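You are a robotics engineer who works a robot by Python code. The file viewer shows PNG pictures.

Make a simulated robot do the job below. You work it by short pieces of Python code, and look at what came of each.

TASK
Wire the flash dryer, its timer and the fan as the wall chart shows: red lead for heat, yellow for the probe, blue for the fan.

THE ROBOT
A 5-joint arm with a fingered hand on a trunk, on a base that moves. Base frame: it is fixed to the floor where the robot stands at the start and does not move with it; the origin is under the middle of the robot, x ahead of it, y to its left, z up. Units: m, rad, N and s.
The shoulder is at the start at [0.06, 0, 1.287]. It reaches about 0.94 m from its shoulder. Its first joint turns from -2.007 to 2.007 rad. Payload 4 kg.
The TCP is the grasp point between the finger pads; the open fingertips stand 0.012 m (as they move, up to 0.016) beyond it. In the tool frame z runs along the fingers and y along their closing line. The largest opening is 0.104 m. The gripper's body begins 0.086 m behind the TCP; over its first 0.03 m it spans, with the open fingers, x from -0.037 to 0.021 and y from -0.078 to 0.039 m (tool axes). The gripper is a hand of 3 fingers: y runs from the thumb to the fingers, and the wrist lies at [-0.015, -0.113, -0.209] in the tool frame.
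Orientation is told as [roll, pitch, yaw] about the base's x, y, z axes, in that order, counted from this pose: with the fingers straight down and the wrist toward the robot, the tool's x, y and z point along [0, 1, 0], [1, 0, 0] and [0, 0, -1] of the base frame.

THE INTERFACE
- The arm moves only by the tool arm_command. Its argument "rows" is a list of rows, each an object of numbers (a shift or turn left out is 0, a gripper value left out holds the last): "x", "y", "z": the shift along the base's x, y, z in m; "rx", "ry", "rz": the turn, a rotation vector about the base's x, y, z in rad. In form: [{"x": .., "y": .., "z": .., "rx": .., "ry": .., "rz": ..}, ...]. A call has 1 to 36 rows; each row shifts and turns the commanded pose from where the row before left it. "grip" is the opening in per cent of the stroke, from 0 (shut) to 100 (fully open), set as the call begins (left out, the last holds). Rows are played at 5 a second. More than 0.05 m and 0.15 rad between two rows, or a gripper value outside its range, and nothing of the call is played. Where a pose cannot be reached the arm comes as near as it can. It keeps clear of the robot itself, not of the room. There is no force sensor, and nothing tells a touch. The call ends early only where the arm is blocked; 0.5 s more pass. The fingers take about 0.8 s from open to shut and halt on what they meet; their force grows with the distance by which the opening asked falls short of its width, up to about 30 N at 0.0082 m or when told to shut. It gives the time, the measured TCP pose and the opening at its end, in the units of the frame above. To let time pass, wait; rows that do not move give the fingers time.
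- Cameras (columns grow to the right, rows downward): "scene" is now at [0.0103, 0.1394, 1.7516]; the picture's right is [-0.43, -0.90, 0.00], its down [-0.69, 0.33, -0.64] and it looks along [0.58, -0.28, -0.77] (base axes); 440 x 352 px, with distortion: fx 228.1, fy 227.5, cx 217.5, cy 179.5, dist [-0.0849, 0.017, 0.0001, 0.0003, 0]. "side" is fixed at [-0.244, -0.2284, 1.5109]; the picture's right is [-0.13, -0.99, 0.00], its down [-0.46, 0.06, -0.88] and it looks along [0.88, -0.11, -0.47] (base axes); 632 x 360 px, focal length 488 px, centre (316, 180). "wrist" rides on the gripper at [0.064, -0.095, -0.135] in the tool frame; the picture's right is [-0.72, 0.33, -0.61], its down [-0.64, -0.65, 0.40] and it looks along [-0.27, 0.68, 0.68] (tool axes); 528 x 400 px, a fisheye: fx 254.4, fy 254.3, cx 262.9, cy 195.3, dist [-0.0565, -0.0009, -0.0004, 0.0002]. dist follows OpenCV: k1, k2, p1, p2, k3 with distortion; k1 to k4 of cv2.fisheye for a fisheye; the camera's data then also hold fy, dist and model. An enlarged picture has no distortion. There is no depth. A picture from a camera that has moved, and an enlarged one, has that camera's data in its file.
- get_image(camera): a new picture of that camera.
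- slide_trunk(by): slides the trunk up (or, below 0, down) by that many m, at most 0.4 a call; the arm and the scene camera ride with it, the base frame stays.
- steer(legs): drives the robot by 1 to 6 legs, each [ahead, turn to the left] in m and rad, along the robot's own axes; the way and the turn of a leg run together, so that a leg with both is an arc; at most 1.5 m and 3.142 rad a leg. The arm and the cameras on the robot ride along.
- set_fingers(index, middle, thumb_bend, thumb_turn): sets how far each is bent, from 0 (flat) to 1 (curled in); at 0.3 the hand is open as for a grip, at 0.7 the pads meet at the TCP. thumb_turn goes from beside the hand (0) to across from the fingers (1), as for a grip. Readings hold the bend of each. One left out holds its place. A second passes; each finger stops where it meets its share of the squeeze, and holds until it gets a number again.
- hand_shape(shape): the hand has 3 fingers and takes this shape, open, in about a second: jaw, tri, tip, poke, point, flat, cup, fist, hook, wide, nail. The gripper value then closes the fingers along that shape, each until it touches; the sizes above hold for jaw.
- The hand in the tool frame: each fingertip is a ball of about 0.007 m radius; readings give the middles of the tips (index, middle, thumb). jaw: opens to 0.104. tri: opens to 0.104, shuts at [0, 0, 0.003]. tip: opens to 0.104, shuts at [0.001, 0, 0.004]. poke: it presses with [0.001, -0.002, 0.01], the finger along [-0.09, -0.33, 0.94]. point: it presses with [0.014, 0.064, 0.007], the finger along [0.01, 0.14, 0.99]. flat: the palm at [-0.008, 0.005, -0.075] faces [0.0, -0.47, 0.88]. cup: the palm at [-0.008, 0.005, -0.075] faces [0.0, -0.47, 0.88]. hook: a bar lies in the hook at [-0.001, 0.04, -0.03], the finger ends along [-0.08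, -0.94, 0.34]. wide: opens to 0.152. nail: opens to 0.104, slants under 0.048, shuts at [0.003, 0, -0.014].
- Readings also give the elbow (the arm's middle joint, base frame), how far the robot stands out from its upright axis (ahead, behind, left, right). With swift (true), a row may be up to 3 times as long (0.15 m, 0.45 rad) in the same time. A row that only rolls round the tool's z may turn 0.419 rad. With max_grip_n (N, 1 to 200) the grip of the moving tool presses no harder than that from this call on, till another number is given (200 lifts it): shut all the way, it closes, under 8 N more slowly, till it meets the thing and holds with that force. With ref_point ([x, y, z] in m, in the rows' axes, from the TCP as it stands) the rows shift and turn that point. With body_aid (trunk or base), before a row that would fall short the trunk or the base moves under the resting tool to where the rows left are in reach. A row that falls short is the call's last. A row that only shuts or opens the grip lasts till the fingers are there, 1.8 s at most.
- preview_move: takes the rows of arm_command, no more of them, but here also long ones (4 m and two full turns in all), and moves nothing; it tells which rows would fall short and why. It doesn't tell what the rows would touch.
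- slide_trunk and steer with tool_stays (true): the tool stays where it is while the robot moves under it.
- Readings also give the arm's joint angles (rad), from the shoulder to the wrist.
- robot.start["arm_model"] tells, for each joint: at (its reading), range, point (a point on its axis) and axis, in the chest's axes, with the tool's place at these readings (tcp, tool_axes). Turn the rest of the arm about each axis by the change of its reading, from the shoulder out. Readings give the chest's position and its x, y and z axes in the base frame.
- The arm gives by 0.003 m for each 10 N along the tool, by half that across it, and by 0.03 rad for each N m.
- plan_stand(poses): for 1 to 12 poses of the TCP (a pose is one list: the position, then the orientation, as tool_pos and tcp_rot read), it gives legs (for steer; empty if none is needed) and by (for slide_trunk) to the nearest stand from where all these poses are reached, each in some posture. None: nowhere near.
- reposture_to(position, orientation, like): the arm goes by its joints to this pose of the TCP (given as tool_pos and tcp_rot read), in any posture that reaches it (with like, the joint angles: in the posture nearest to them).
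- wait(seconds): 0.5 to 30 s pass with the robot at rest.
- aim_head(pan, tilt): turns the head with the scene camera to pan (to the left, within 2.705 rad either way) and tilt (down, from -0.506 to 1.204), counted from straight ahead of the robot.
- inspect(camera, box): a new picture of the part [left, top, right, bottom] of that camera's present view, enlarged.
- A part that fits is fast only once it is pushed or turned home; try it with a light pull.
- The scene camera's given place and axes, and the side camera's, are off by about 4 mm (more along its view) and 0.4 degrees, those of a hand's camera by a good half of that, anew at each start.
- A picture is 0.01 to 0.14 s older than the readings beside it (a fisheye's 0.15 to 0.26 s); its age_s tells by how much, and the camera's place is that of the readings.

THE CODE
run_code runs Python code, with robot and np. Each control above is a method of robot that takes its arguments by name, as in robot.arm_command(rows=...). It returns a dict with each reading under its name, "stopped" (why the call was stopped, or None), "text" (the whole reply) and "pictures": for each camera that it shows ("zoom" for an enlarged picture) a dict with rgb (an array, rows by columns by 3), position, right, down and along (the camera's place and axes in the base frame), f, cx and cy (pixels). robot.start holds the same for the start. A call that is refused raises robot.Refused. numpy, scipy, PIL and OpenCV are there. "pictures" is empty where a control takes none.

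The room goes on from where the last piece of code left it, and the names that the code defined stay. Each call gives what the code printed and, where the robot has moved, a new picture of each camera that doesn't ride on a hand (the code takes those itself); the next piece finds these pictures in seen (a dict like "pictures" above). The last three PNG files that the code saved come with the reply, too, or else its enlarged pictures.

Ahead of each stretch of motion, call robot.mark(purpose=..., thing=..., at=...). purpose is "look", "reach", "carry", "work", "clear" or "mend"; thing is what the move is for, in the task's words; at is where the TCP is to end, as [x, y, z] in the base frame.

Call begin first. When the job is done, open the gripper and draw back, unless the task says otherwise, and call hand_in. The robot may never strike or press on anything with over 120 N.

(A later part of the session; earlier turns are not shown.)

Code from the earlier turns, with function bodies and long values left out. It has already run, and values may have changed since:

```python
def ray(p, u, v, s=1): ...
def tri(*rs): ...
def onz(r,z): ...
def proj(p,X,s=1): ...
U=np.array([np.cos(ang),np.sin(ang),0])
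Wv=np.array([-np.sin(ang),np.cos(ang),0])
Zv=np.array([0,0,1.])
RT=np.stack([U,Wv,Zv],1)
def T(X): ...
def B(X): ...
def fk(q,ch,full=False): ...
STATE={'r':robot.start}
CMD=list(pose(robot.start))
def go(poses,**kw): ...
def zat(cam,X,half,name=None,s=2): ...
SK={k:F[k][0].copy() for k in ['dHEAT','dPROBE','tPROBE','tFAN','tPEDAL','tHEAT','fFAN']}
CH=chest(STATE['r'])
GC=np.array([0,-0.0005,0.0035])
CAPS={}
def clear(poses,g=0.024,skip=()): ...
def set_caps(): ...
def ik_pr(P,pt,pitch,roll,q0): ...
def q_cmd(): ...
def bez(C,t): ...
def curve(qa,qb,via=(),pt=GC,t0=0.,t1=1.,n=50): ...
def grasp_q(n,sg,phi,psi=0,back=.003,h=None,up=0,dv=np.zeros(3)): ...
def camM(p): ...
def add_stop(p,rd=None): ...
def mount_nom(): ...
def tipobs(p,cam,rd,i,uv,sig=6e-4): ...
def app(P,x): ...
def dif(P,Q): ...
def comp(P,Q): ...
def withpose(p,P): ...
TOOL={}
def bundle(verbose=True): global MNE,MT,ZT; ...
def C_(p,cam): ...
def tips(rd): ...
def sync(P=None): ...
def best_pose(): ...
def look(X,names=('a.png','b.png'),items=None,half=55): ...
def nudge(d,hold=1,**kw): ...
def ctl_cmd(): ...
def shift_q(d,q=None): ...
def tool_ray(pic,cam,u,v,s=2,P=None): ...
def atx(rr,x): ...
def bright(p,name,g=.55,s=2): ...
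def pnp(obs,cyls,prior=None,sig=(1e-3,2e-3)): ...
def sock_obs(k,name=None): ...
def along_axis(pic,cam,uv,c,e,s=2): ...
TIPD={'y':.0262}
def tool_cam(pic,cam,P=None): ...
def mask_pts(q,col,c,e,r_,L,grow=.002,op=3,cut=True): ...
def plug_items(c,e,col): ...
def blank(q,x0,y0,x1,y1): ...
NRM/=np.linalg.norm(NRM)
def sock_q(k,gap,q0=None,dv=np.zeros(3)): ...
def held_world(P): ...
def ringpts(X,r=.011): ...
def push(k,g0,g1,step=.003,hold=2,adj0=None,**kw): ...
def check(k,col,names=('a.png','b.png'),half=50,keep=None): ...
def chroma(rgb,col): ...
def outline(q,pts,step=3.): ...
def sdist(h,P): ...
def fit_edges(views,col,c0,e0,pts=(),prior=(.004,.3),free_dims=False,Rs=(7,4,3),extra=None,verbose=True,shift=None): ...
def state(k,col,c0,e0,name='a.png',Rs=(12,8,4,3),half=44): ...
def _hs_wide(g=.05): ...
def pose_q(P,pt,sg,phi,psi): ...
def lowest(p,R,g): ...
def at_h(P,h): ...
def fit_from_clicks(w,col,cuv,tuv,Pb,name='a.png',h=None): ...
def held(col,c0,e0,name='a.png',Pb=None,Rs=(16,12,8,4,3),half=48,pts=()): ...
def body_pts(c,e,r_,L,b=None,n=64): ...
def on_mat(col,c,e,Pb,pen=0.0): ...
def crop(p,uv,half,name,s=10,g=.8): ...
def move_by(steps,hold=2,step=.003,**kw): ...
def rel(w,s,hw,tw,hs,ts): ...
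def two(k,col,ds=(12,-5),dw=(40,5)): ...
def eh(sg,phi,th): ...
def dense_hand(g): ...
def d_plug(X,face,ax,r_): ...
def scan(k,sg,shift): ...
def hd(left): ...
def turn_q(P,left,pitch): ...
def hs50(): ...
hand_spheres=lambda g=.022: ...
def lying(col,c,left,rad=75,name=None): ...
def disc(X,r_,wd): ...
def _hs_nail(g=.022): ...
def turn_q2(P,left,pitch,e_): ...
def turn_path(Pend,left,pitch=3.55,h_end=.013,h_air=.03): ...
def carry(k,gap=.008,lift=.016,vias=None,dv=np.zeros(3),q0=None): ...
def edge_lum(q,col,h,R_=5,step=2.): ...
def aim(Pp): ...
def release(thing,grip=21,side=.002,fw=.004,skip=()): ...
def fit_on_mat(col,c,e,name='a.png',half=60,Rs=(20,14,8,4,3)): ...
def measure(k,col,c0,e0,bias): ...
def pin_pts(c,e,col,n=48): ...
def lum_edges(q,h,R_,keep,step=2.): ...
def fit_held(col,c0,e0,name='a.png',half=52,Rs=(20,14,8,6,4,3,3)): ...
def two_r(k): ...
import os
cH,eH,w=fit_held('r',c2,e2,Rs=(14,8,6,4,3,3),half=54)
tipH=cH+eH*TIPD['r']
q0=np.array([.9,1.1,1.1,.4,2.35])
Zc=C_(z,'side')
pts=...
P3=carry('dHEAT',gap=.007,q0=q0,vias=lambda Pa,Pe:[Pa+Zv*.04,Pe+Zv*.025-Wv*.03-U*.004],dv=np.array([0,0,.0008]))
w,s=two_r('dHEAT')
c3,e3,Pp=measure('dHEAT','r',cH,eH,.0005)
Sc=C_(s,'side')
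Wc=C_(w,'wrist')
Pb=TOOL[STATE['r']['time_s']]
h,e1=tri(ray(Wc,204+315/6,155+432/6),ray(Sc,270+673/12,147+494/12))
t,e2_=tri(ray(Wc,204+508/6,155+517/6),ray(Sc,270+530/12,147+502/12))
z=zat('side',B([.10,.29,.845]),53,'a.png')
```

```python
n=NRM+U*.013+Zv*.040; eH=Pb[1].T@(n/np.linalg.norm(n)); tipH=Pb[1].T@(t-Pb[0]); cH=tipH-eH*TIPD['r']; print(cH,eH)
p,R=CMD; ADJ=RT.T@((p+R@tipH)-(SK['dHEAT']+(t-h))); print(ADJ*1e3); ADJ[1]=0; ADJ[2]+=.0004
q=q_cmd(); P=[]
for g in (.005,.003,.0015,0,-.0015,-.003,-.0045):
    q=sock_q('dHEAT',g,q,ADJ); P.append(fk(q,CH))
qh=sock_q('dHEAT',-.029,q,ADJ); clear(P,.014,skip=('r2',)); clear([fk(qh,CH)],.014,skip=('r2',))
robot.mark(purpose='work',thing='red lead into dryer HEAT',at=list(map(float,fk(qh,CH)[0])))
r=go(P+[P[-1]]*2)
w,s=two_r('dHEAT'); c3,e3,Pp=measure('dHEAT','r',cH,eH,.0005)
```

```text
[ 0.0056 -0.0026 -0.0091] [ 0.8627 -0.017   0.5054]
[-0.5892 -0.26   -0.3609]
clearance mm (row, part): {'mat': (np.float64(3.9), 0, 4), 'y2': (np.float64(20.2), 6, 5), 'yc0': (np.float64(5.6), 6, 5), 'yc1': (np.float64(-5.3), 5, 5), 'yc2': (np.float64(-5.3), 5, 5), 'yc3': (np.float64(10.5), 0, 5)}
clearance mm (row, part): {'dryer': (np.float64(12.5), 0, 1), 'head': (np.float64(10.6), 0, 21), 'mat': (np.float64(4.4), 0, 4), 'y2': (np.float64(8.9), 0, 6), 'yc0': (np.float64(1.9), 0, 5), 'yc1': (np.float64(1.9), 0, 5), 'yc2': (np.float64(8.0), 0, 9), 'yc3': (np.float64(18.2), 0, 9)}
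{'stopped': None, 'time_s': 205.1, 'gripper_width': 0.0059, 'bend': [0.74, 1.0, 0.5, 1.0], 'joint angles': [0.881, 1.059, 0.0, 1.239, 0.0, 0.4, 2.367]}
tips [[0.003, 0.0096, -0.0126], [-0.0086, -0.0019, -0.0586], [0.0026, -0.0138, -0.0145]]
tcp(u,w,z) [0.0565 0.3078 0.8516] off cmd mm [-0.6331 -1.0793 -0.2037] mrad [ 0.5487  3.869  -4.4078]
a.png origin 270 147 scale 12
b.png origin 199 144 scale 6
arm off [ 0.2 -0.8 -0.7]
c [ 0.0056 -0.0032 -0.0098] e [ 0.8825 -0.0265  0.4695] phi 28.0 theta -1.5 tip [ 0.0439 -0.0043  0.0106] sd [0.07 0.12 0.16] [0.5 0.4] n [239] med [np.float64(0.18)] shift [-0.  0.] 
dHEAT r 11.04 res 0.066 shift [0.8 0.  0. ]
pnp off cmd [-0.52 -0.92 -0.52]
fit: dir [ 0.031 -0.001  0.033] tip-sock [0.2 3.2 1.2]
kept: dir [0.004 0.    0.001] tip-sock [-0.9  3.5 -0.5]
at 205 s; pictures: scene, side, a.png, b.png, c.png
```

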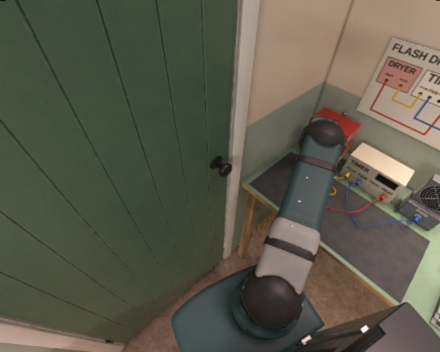

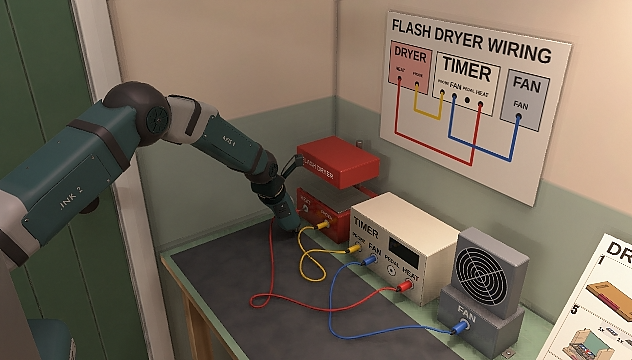

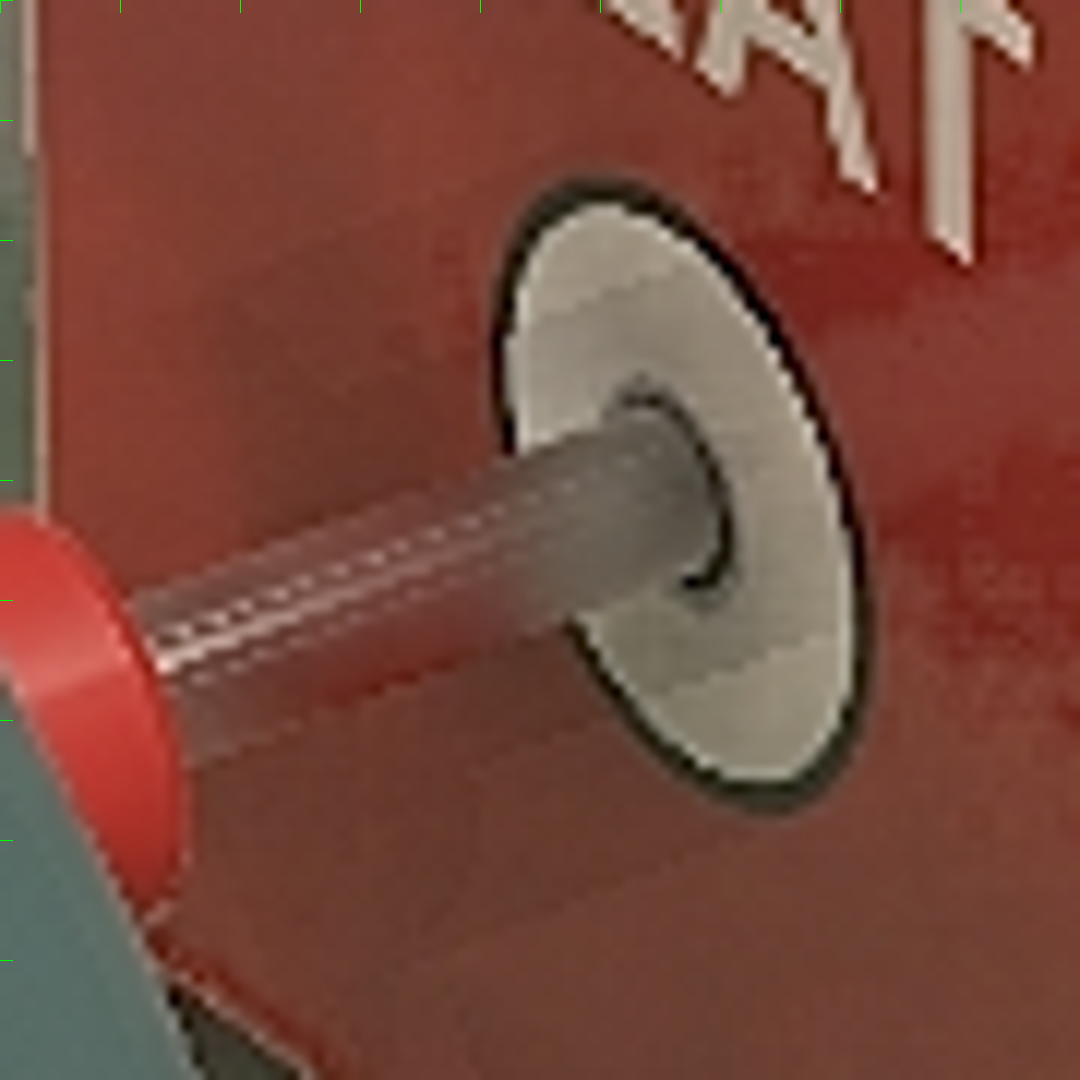

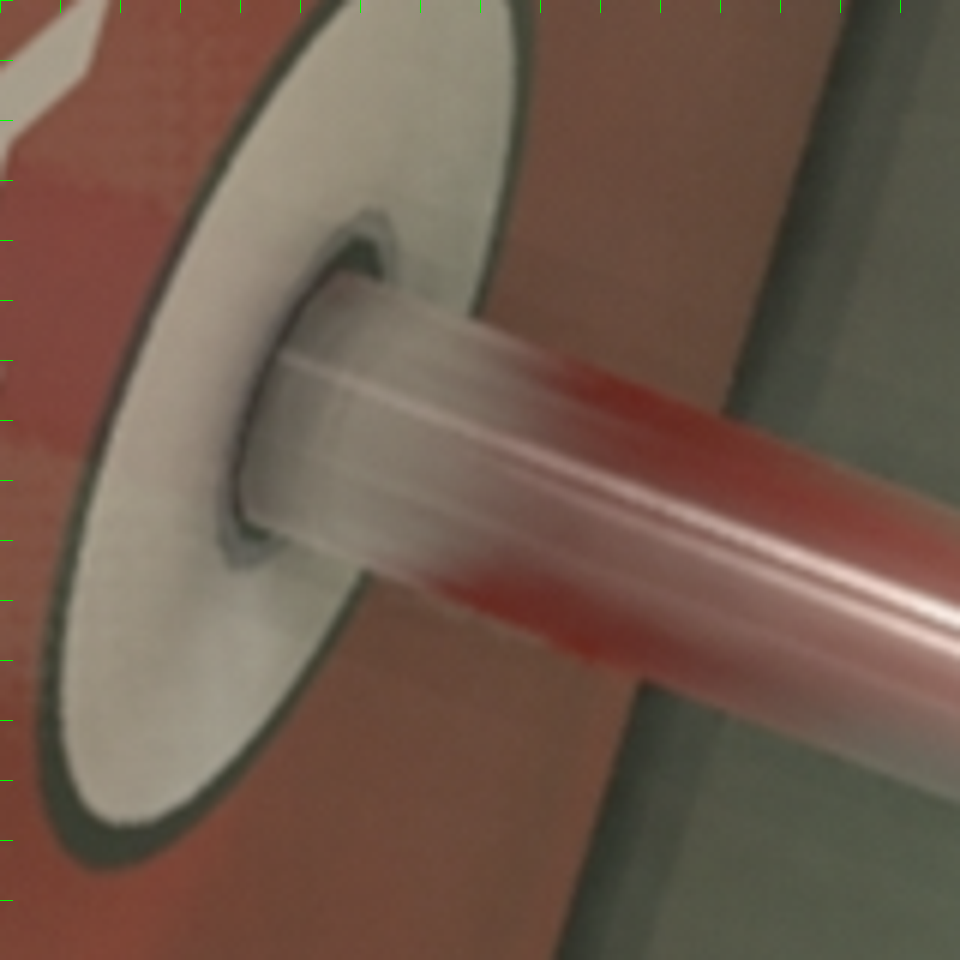

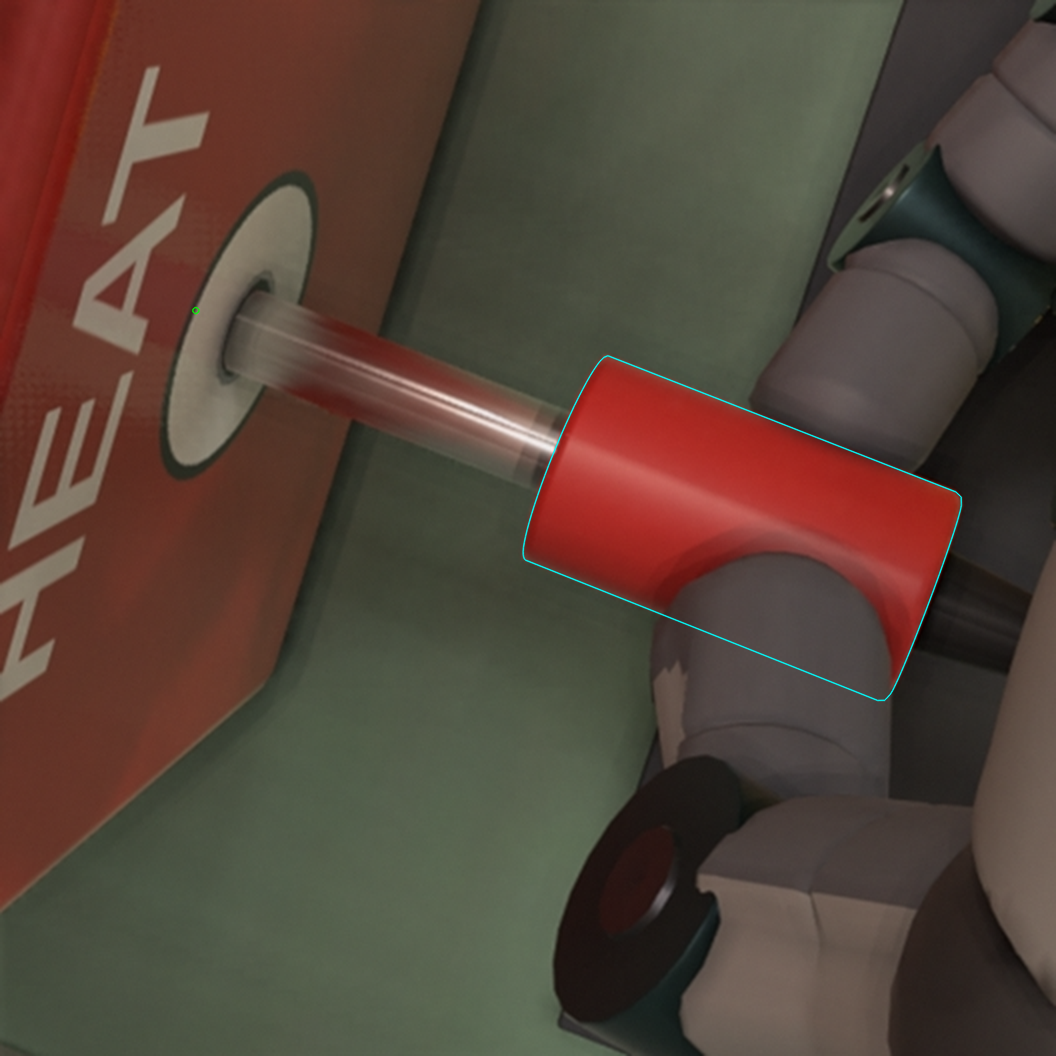

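```python
r=move_by([[.0011,.002,.0014],[0,.015,0]],hold=1,step=.002)
w,s=two_r('dHEAT'); os.remove('b.png'); c3,e3=state('dHEAT','r',c3,e3,name='c.png',half=54)
z=zat('side',B([.07,.34,.98]),53,'b.png')
```

```text
{'stopped': None, 'time_s': 207.4, 'gripper_width': 0.0059, 'bend': [0.74, 1.0, 0.5, 1.0], 'joint angles': [0.892, 1.096, 0.0, 1.155, 0.0, 0.454, 2.358]}
tips [[0.003, 0.0096, -0.0126], [-0.0086, -0.0019, -0.0586], [0.0004, -0.0141, -0.0143]]
tcp(u,w,z) [0.0574 0.3226 0.8522] off cmd mm [-0.8501 -3.2531 -0.9661] mrad [-5.2124  2.5755 -5.3508]
a.png origin 270 147 scale 12
b.png origin 190 140 scale 6
arm off [-0.  -3.2 -1.1]
c [ 0.0055 -0.0031 -0.0097] e [ 0.8629 -0.0237  0.5048] phi 30.3 theta -1.4 tip [ 0.043  -0.0041  0.0122] sd [0.06 0.13 0.18] [0.5 0.4] n [241] med [np.float64(0.16)] shift [-0.  0.] 
arm off [-0.  -3.2 -1.1] dir [0.0021 0.     0.0005] face-sock [  0.7 -11.6   1. ] tip-sock [ 0.6 17.9  1. ]
at 207 s; pictures: scene, side, a.png, c.png, b.png
```

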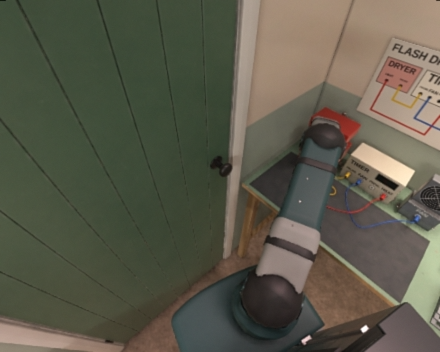

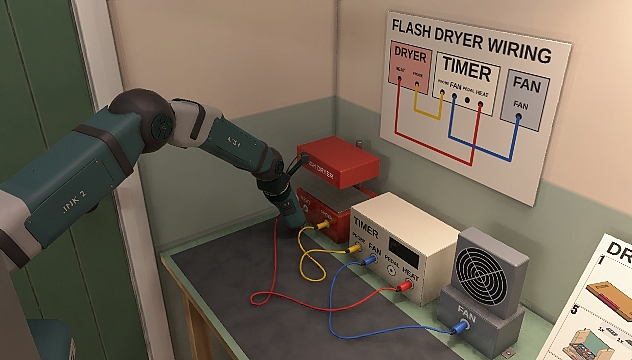

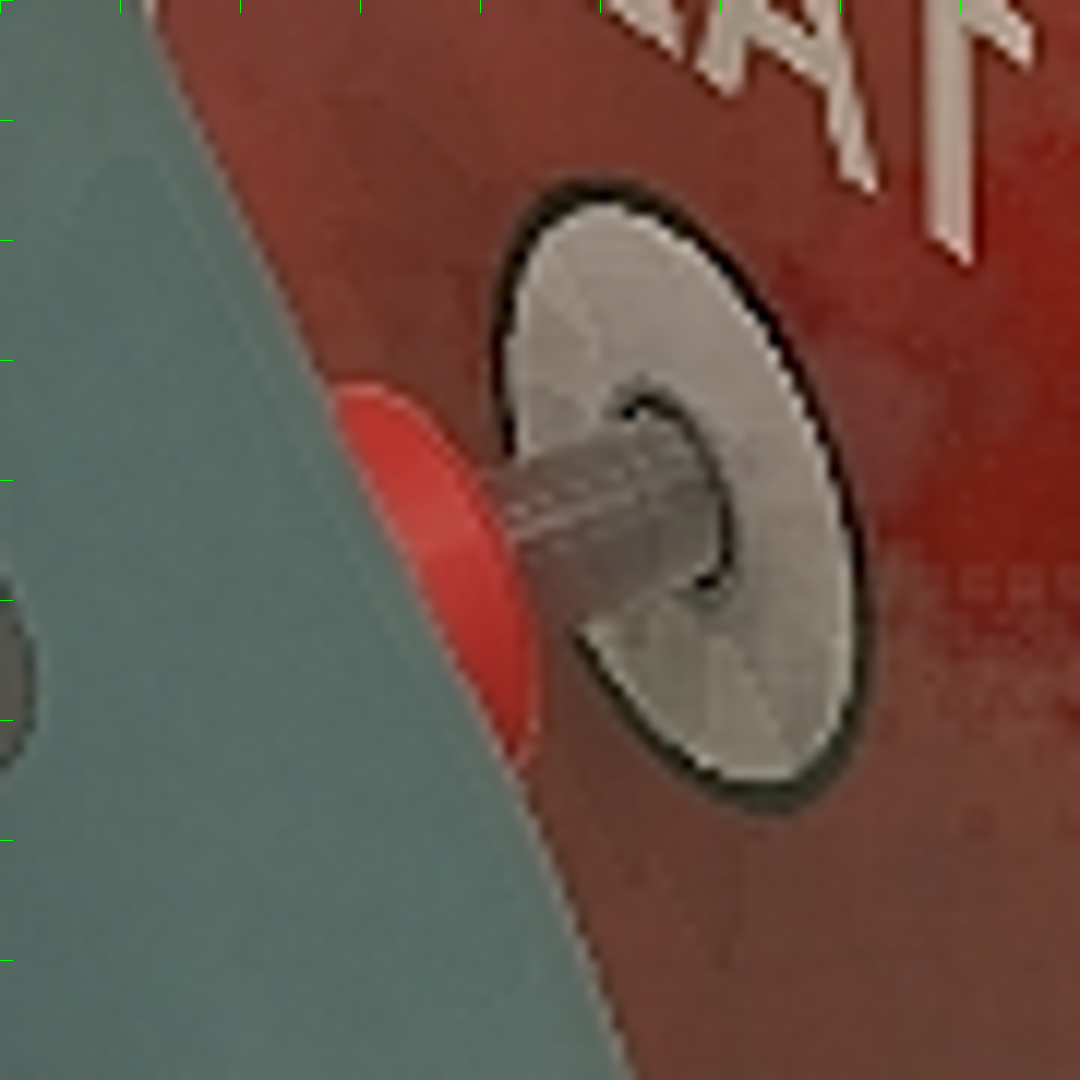

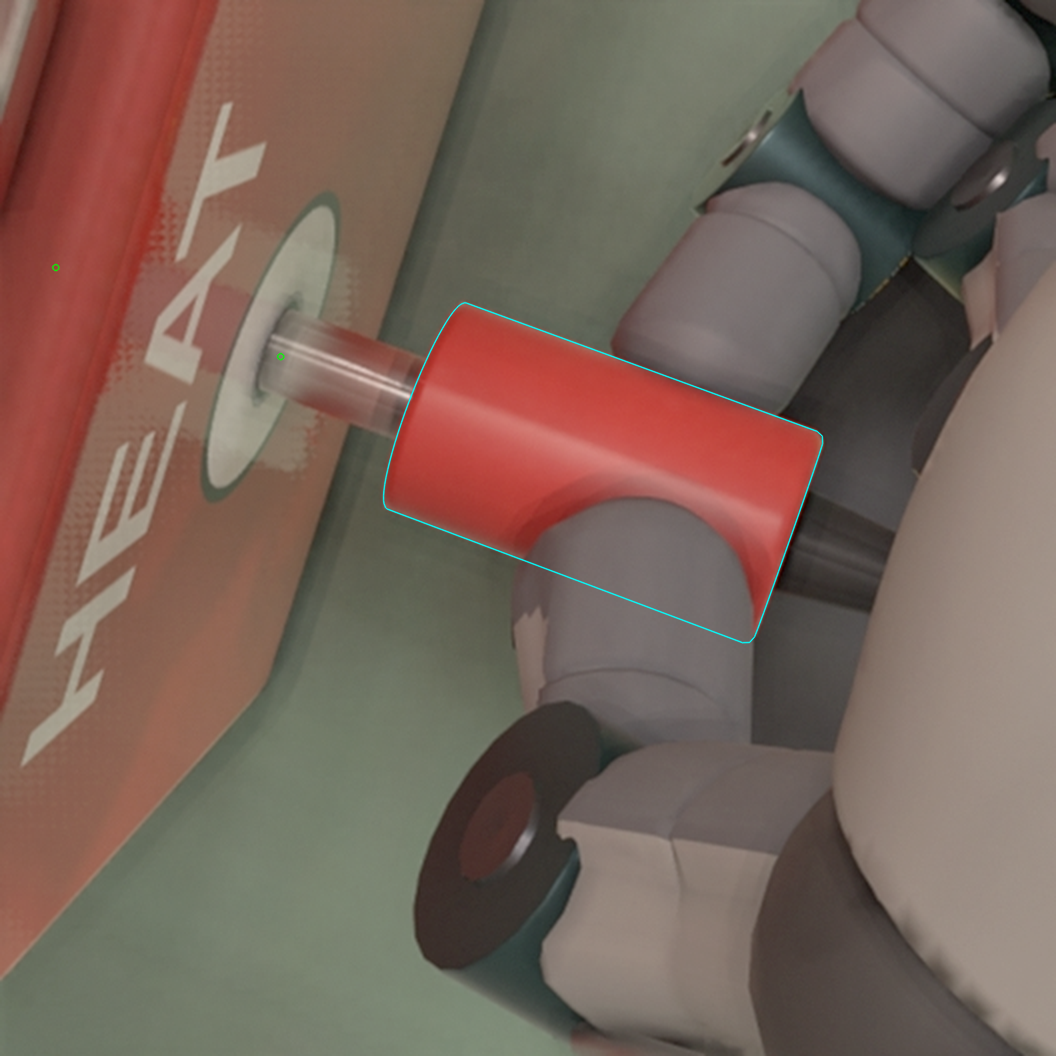

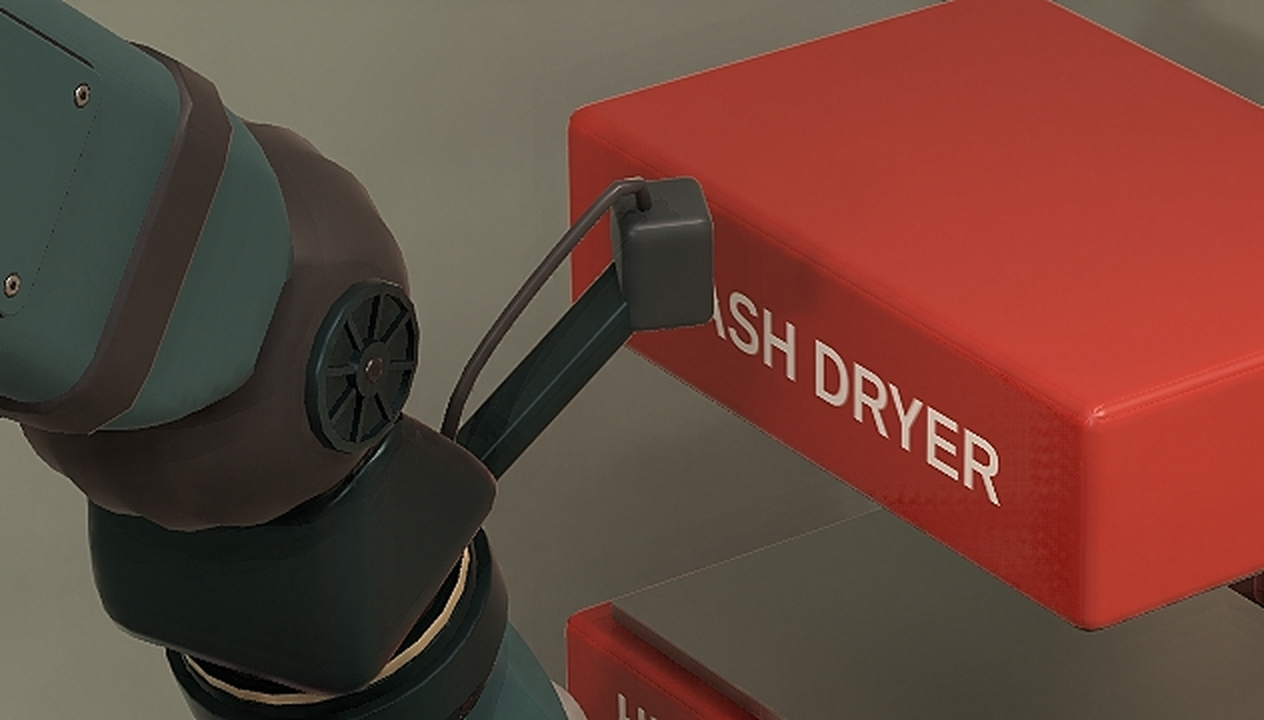

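```python
r=move_by([[0,.008,0],[-.0007,.0072,-.0005]],hold=2,step=.0018)
w,s=two_r('dHEAT'); c3,e3=state('dHEAT','r',c3-e3*.0015,e3,name='c.png',half=54)
clear([best_pose()],.014,skip=('r2',))
```

```text
{'stopped': None, 'time_s': 209.9, 'gripper_width': 0.0065, 'bend': [0.74, 1.0, 0.5, 1.0], 'joint angles': [0.899, 1.14, 0.0, 1.066, 0.0, 0.503, 2.351]}
tips [[0.0027, 0.0103, -0.0129], [-0.0086, -0.0019, -0.0586], [-0.0006, -0.0141, -0.0152]]
tcp(u,w,z) [0.0567 0.3362 0.8514] off cmd mm [-0.8955 -4.7861 -1.2415] mrad [-5.3466  2.214  -6.371 ]
a.png origin 270 147 scale 12
b.png origin 193 148 scale 6
arm off [-0.4 -5.7 -1.2]
c [ 0.0038 -0.0026 -0.0101] e [ 0.8683 -0.0325  0.495 ] phi 29.7 theta -1.9 tip [ 0.0415 -0.004   0.0114] sd [0.18 0.28 0.34] [0.6 0.5] n [178] med [np.float64(0.12)] shift [-0.  0.] 
arm off [-0.4 -5.7 -1.2] dir [ 0.0058 -0.0001  0.0143] face-sock [-0.4 -0.6 -0.1] tip-sock [-0.4 28.9  0.4]
clearance mm (row, part): {'dryer': (np.float64(10.4), 0, 1), 'head': (np.float64(8.0), 0, 21), 'mat': (np.float64(4.2), 0, 4), 'y2': (np.float64(8.4), 0, 6), 'yc0': (np.float64(3.0), 0, 5), 'yc1': (np.float64(3.0), 0, 5), 'yc2': (np.float64(7.3), 0, 9), 'yc3': (np.float64(18.6), 0, 9)}
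at 210 s; pictures: scene, side, a.png, b.png, c.png
```

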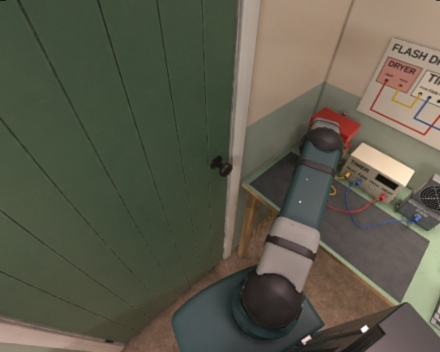

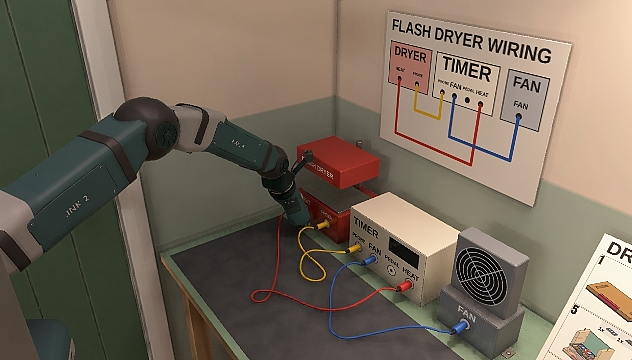

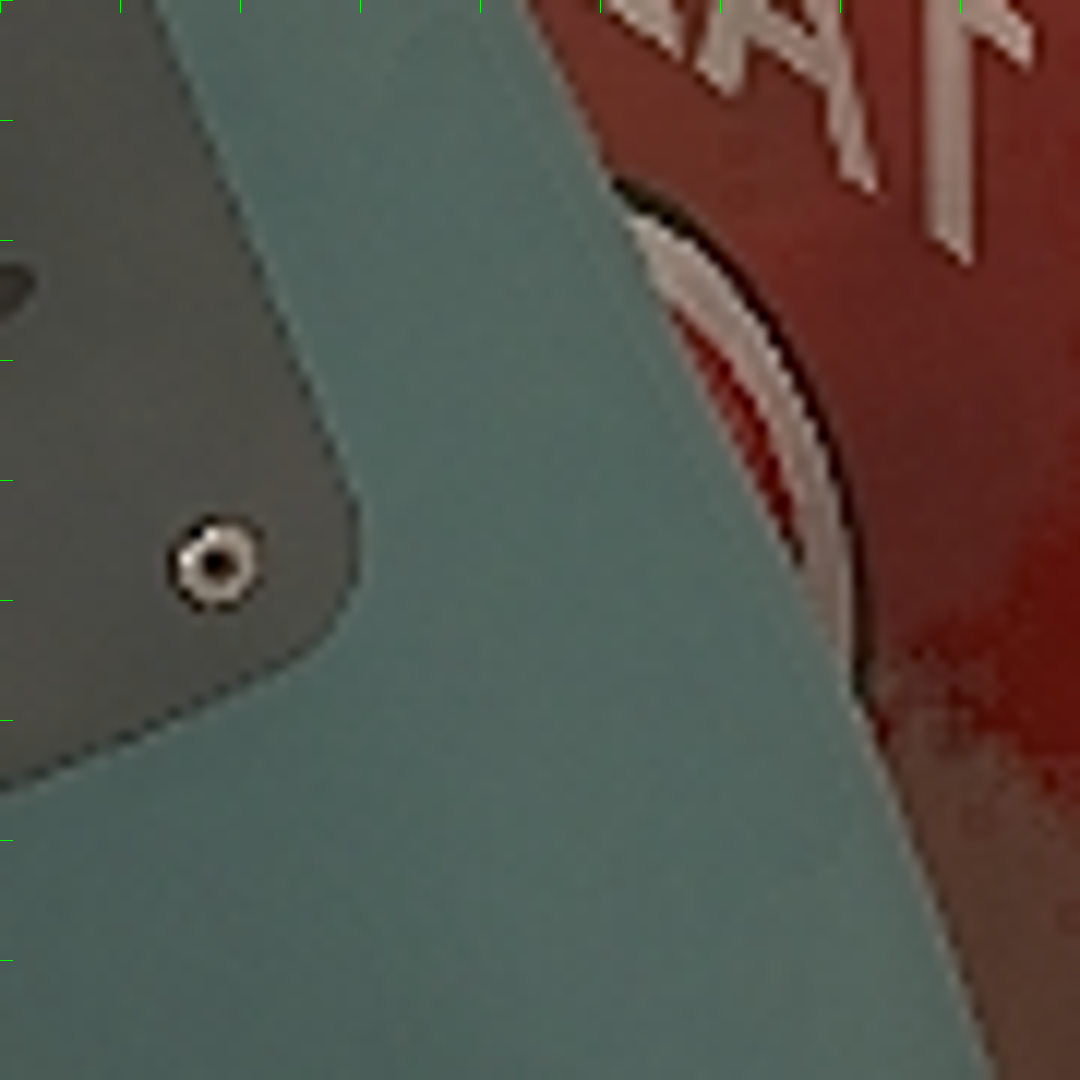

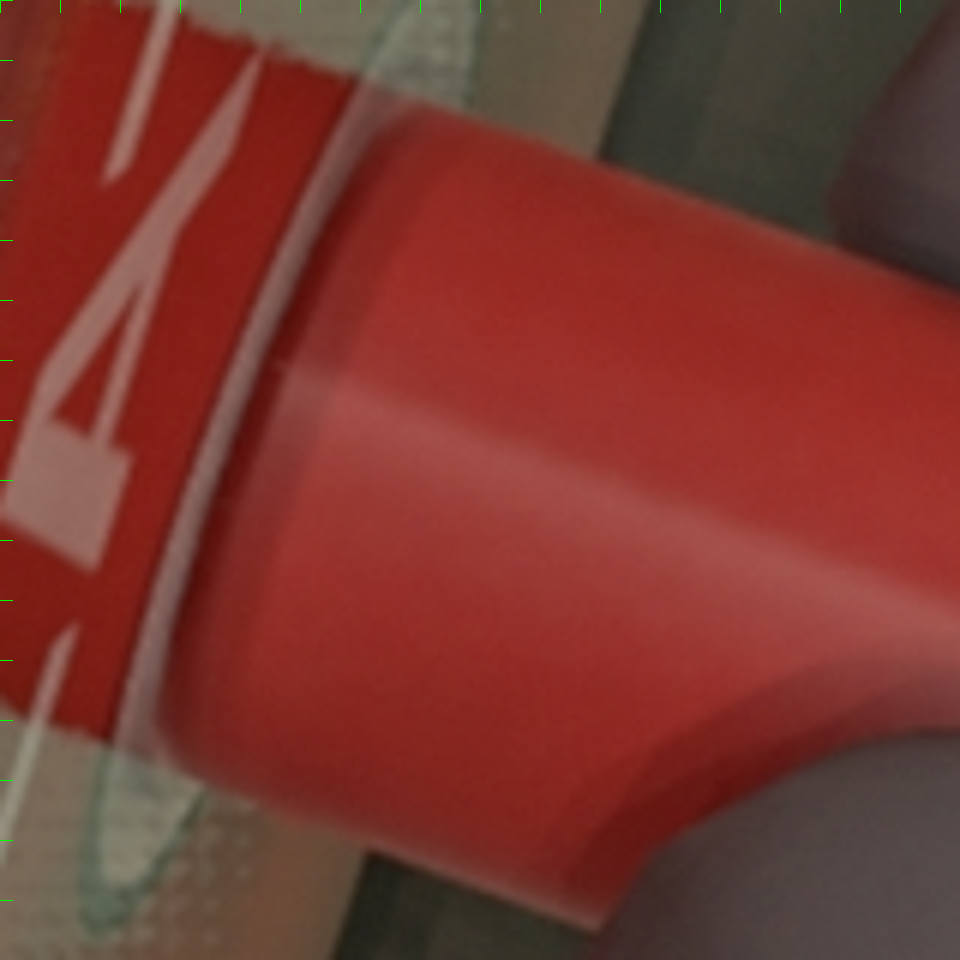

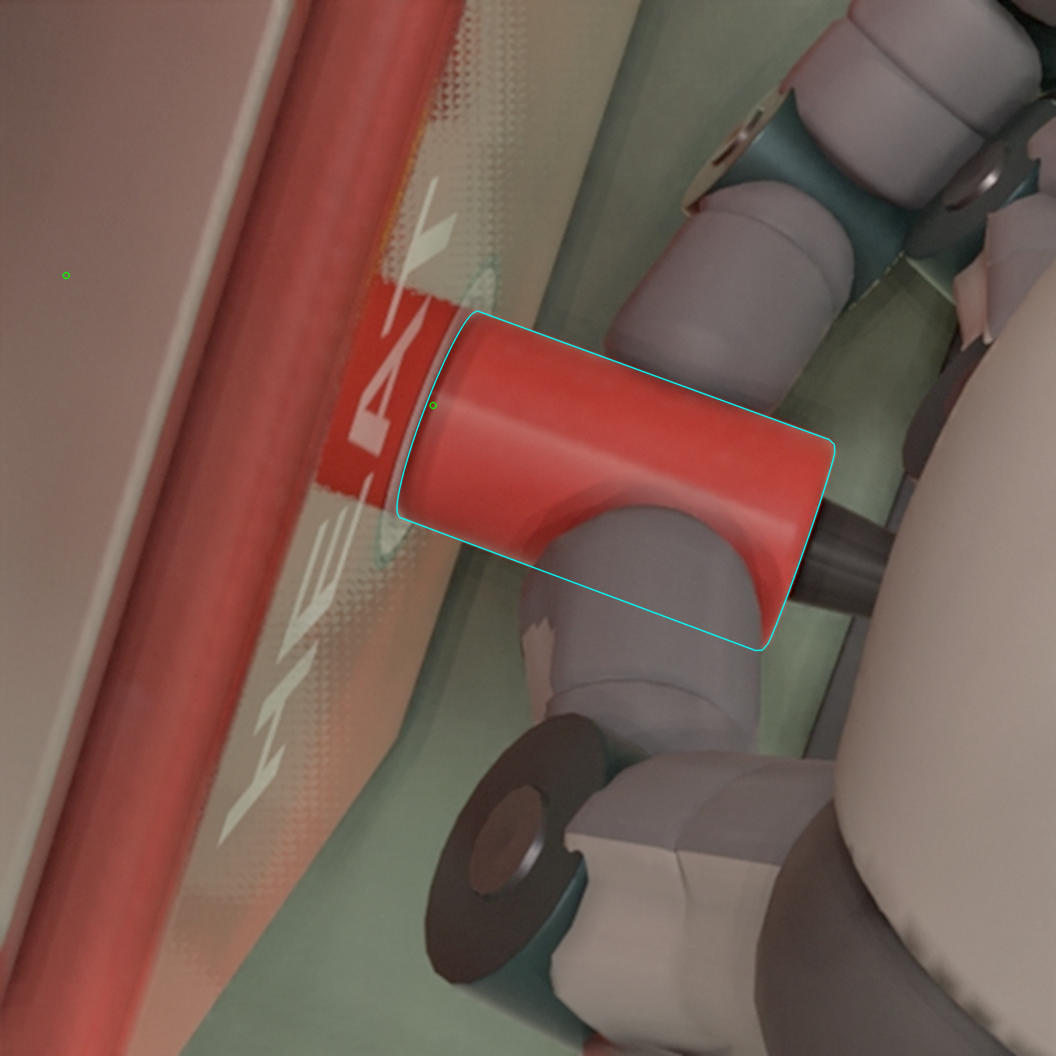

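```python
print(q_cmd())
two_r('dHEAT')
```

```text
[0.9012 1.1507 1.0449 0.5081 2.3405]
a.png origin 270 147 scale 12
b.png origin 193 148 scale 6
arm off [-0.4 -5.7 -1.2]
at 210 s; pictures: a.png, b.png
```

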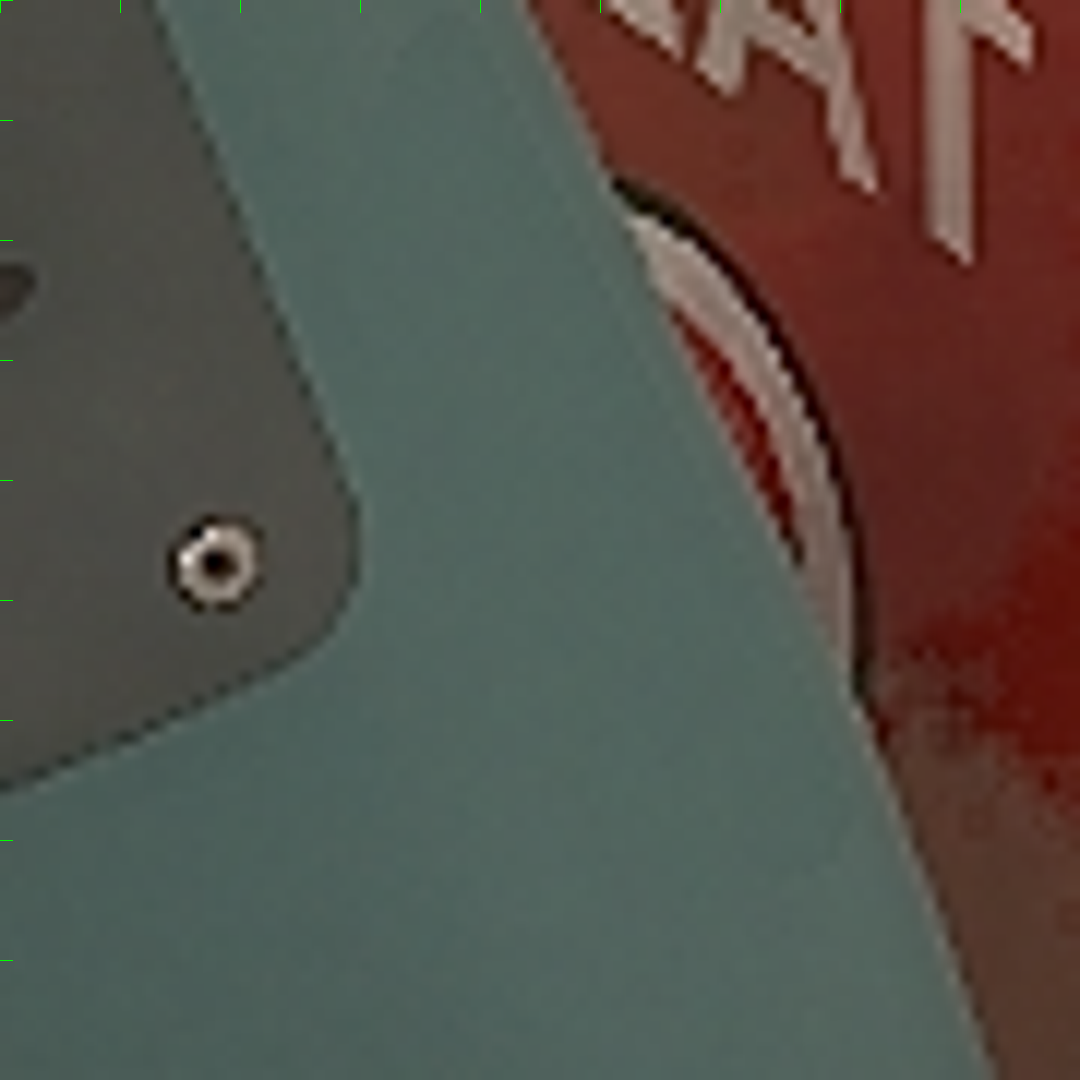

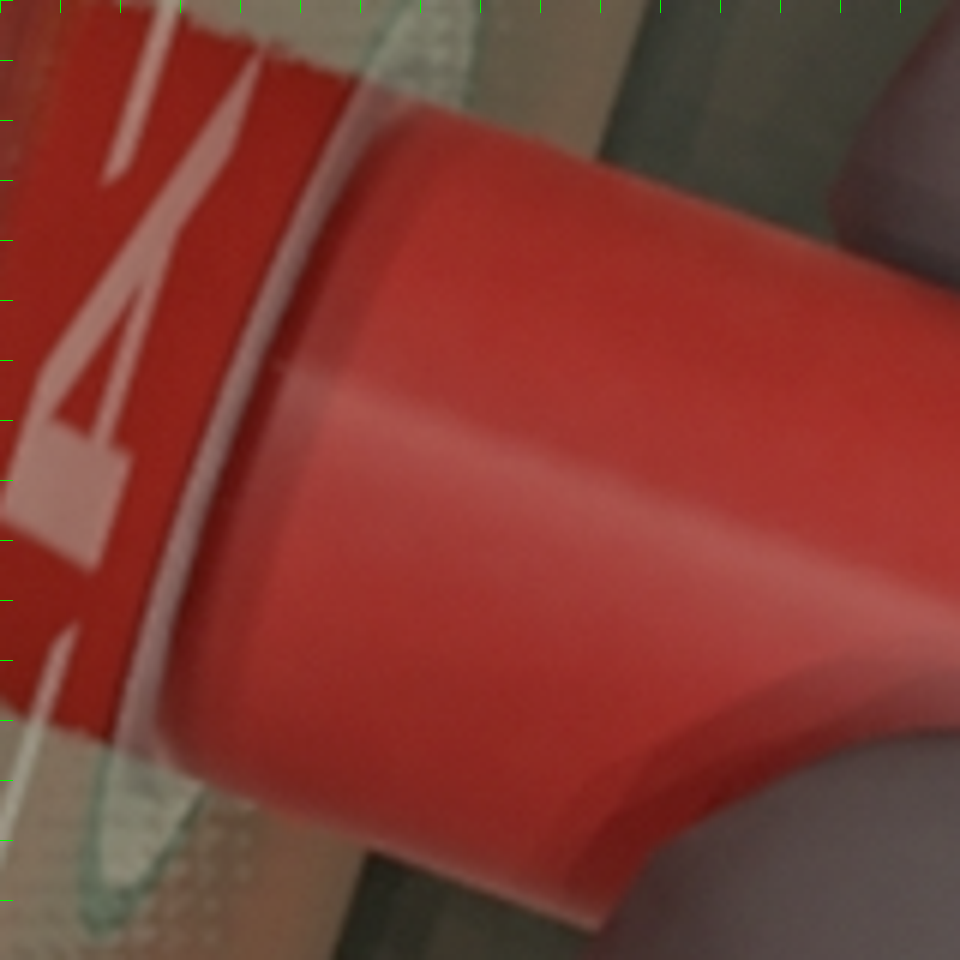

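```python
robot.mark(purpose='work',thing='red lead plug in the dryer HEAT socket',at=list(map(float,CMD[0])))
r=move_by([[0,.0012,0],[0,0,0],[.001,-.0098,0]],hold=2,step=.0026)
two_r('dHEAT')
c4,e4=state('dHEAT','r',c3,e3,name='c.png',half=54)
```

```text
{'stopped': None, 'time_s': 211.6, 'gripper_width': 0.0062, 'bend': [0.74, 1.0, 0.5, 1.0], 'joint angles': [0.895, 1.124, 0.0, 1.096, 0.0, 0.483, 2.354]}
tips [[0.0044, 0.0088, -0.0131], [-0.0086, -0.0019, -0.0586], [0.0022, -0.0159, -0.0134]]
tcp(u,w,z) [0.0565 0.3329 0.851 ] off cmd mm [-2.0685  0.5087 -1.6526] mrad [-2.1452  3.4809 -6.2731]
a.png origin 270 147 scale 12
b.png origin 182 145 scale 6
arm off [-1.7  0.5 -1.1]
c [ 0.0054 -0.003  -0.0095] e [ 0.8646 -0.0138  0.5024] phi 30.2 theta -0.8 tip [ 0.0429 -0.0035  0.0123] sd [0.18 0.28 0.35] [0.7 0.5] n [178] med [np.float64(0.11)] shift [-0. -0.] 
arm off [-1.7  0.5 -1.1] dir [ 0.011  -0.     -0.0025] face-sock [-0.6 -1.3  0.2] tip-sock [-0.4 28.1  0.1]
at 212 s; pictures: scene, side, a.png, b.png, c.png
```

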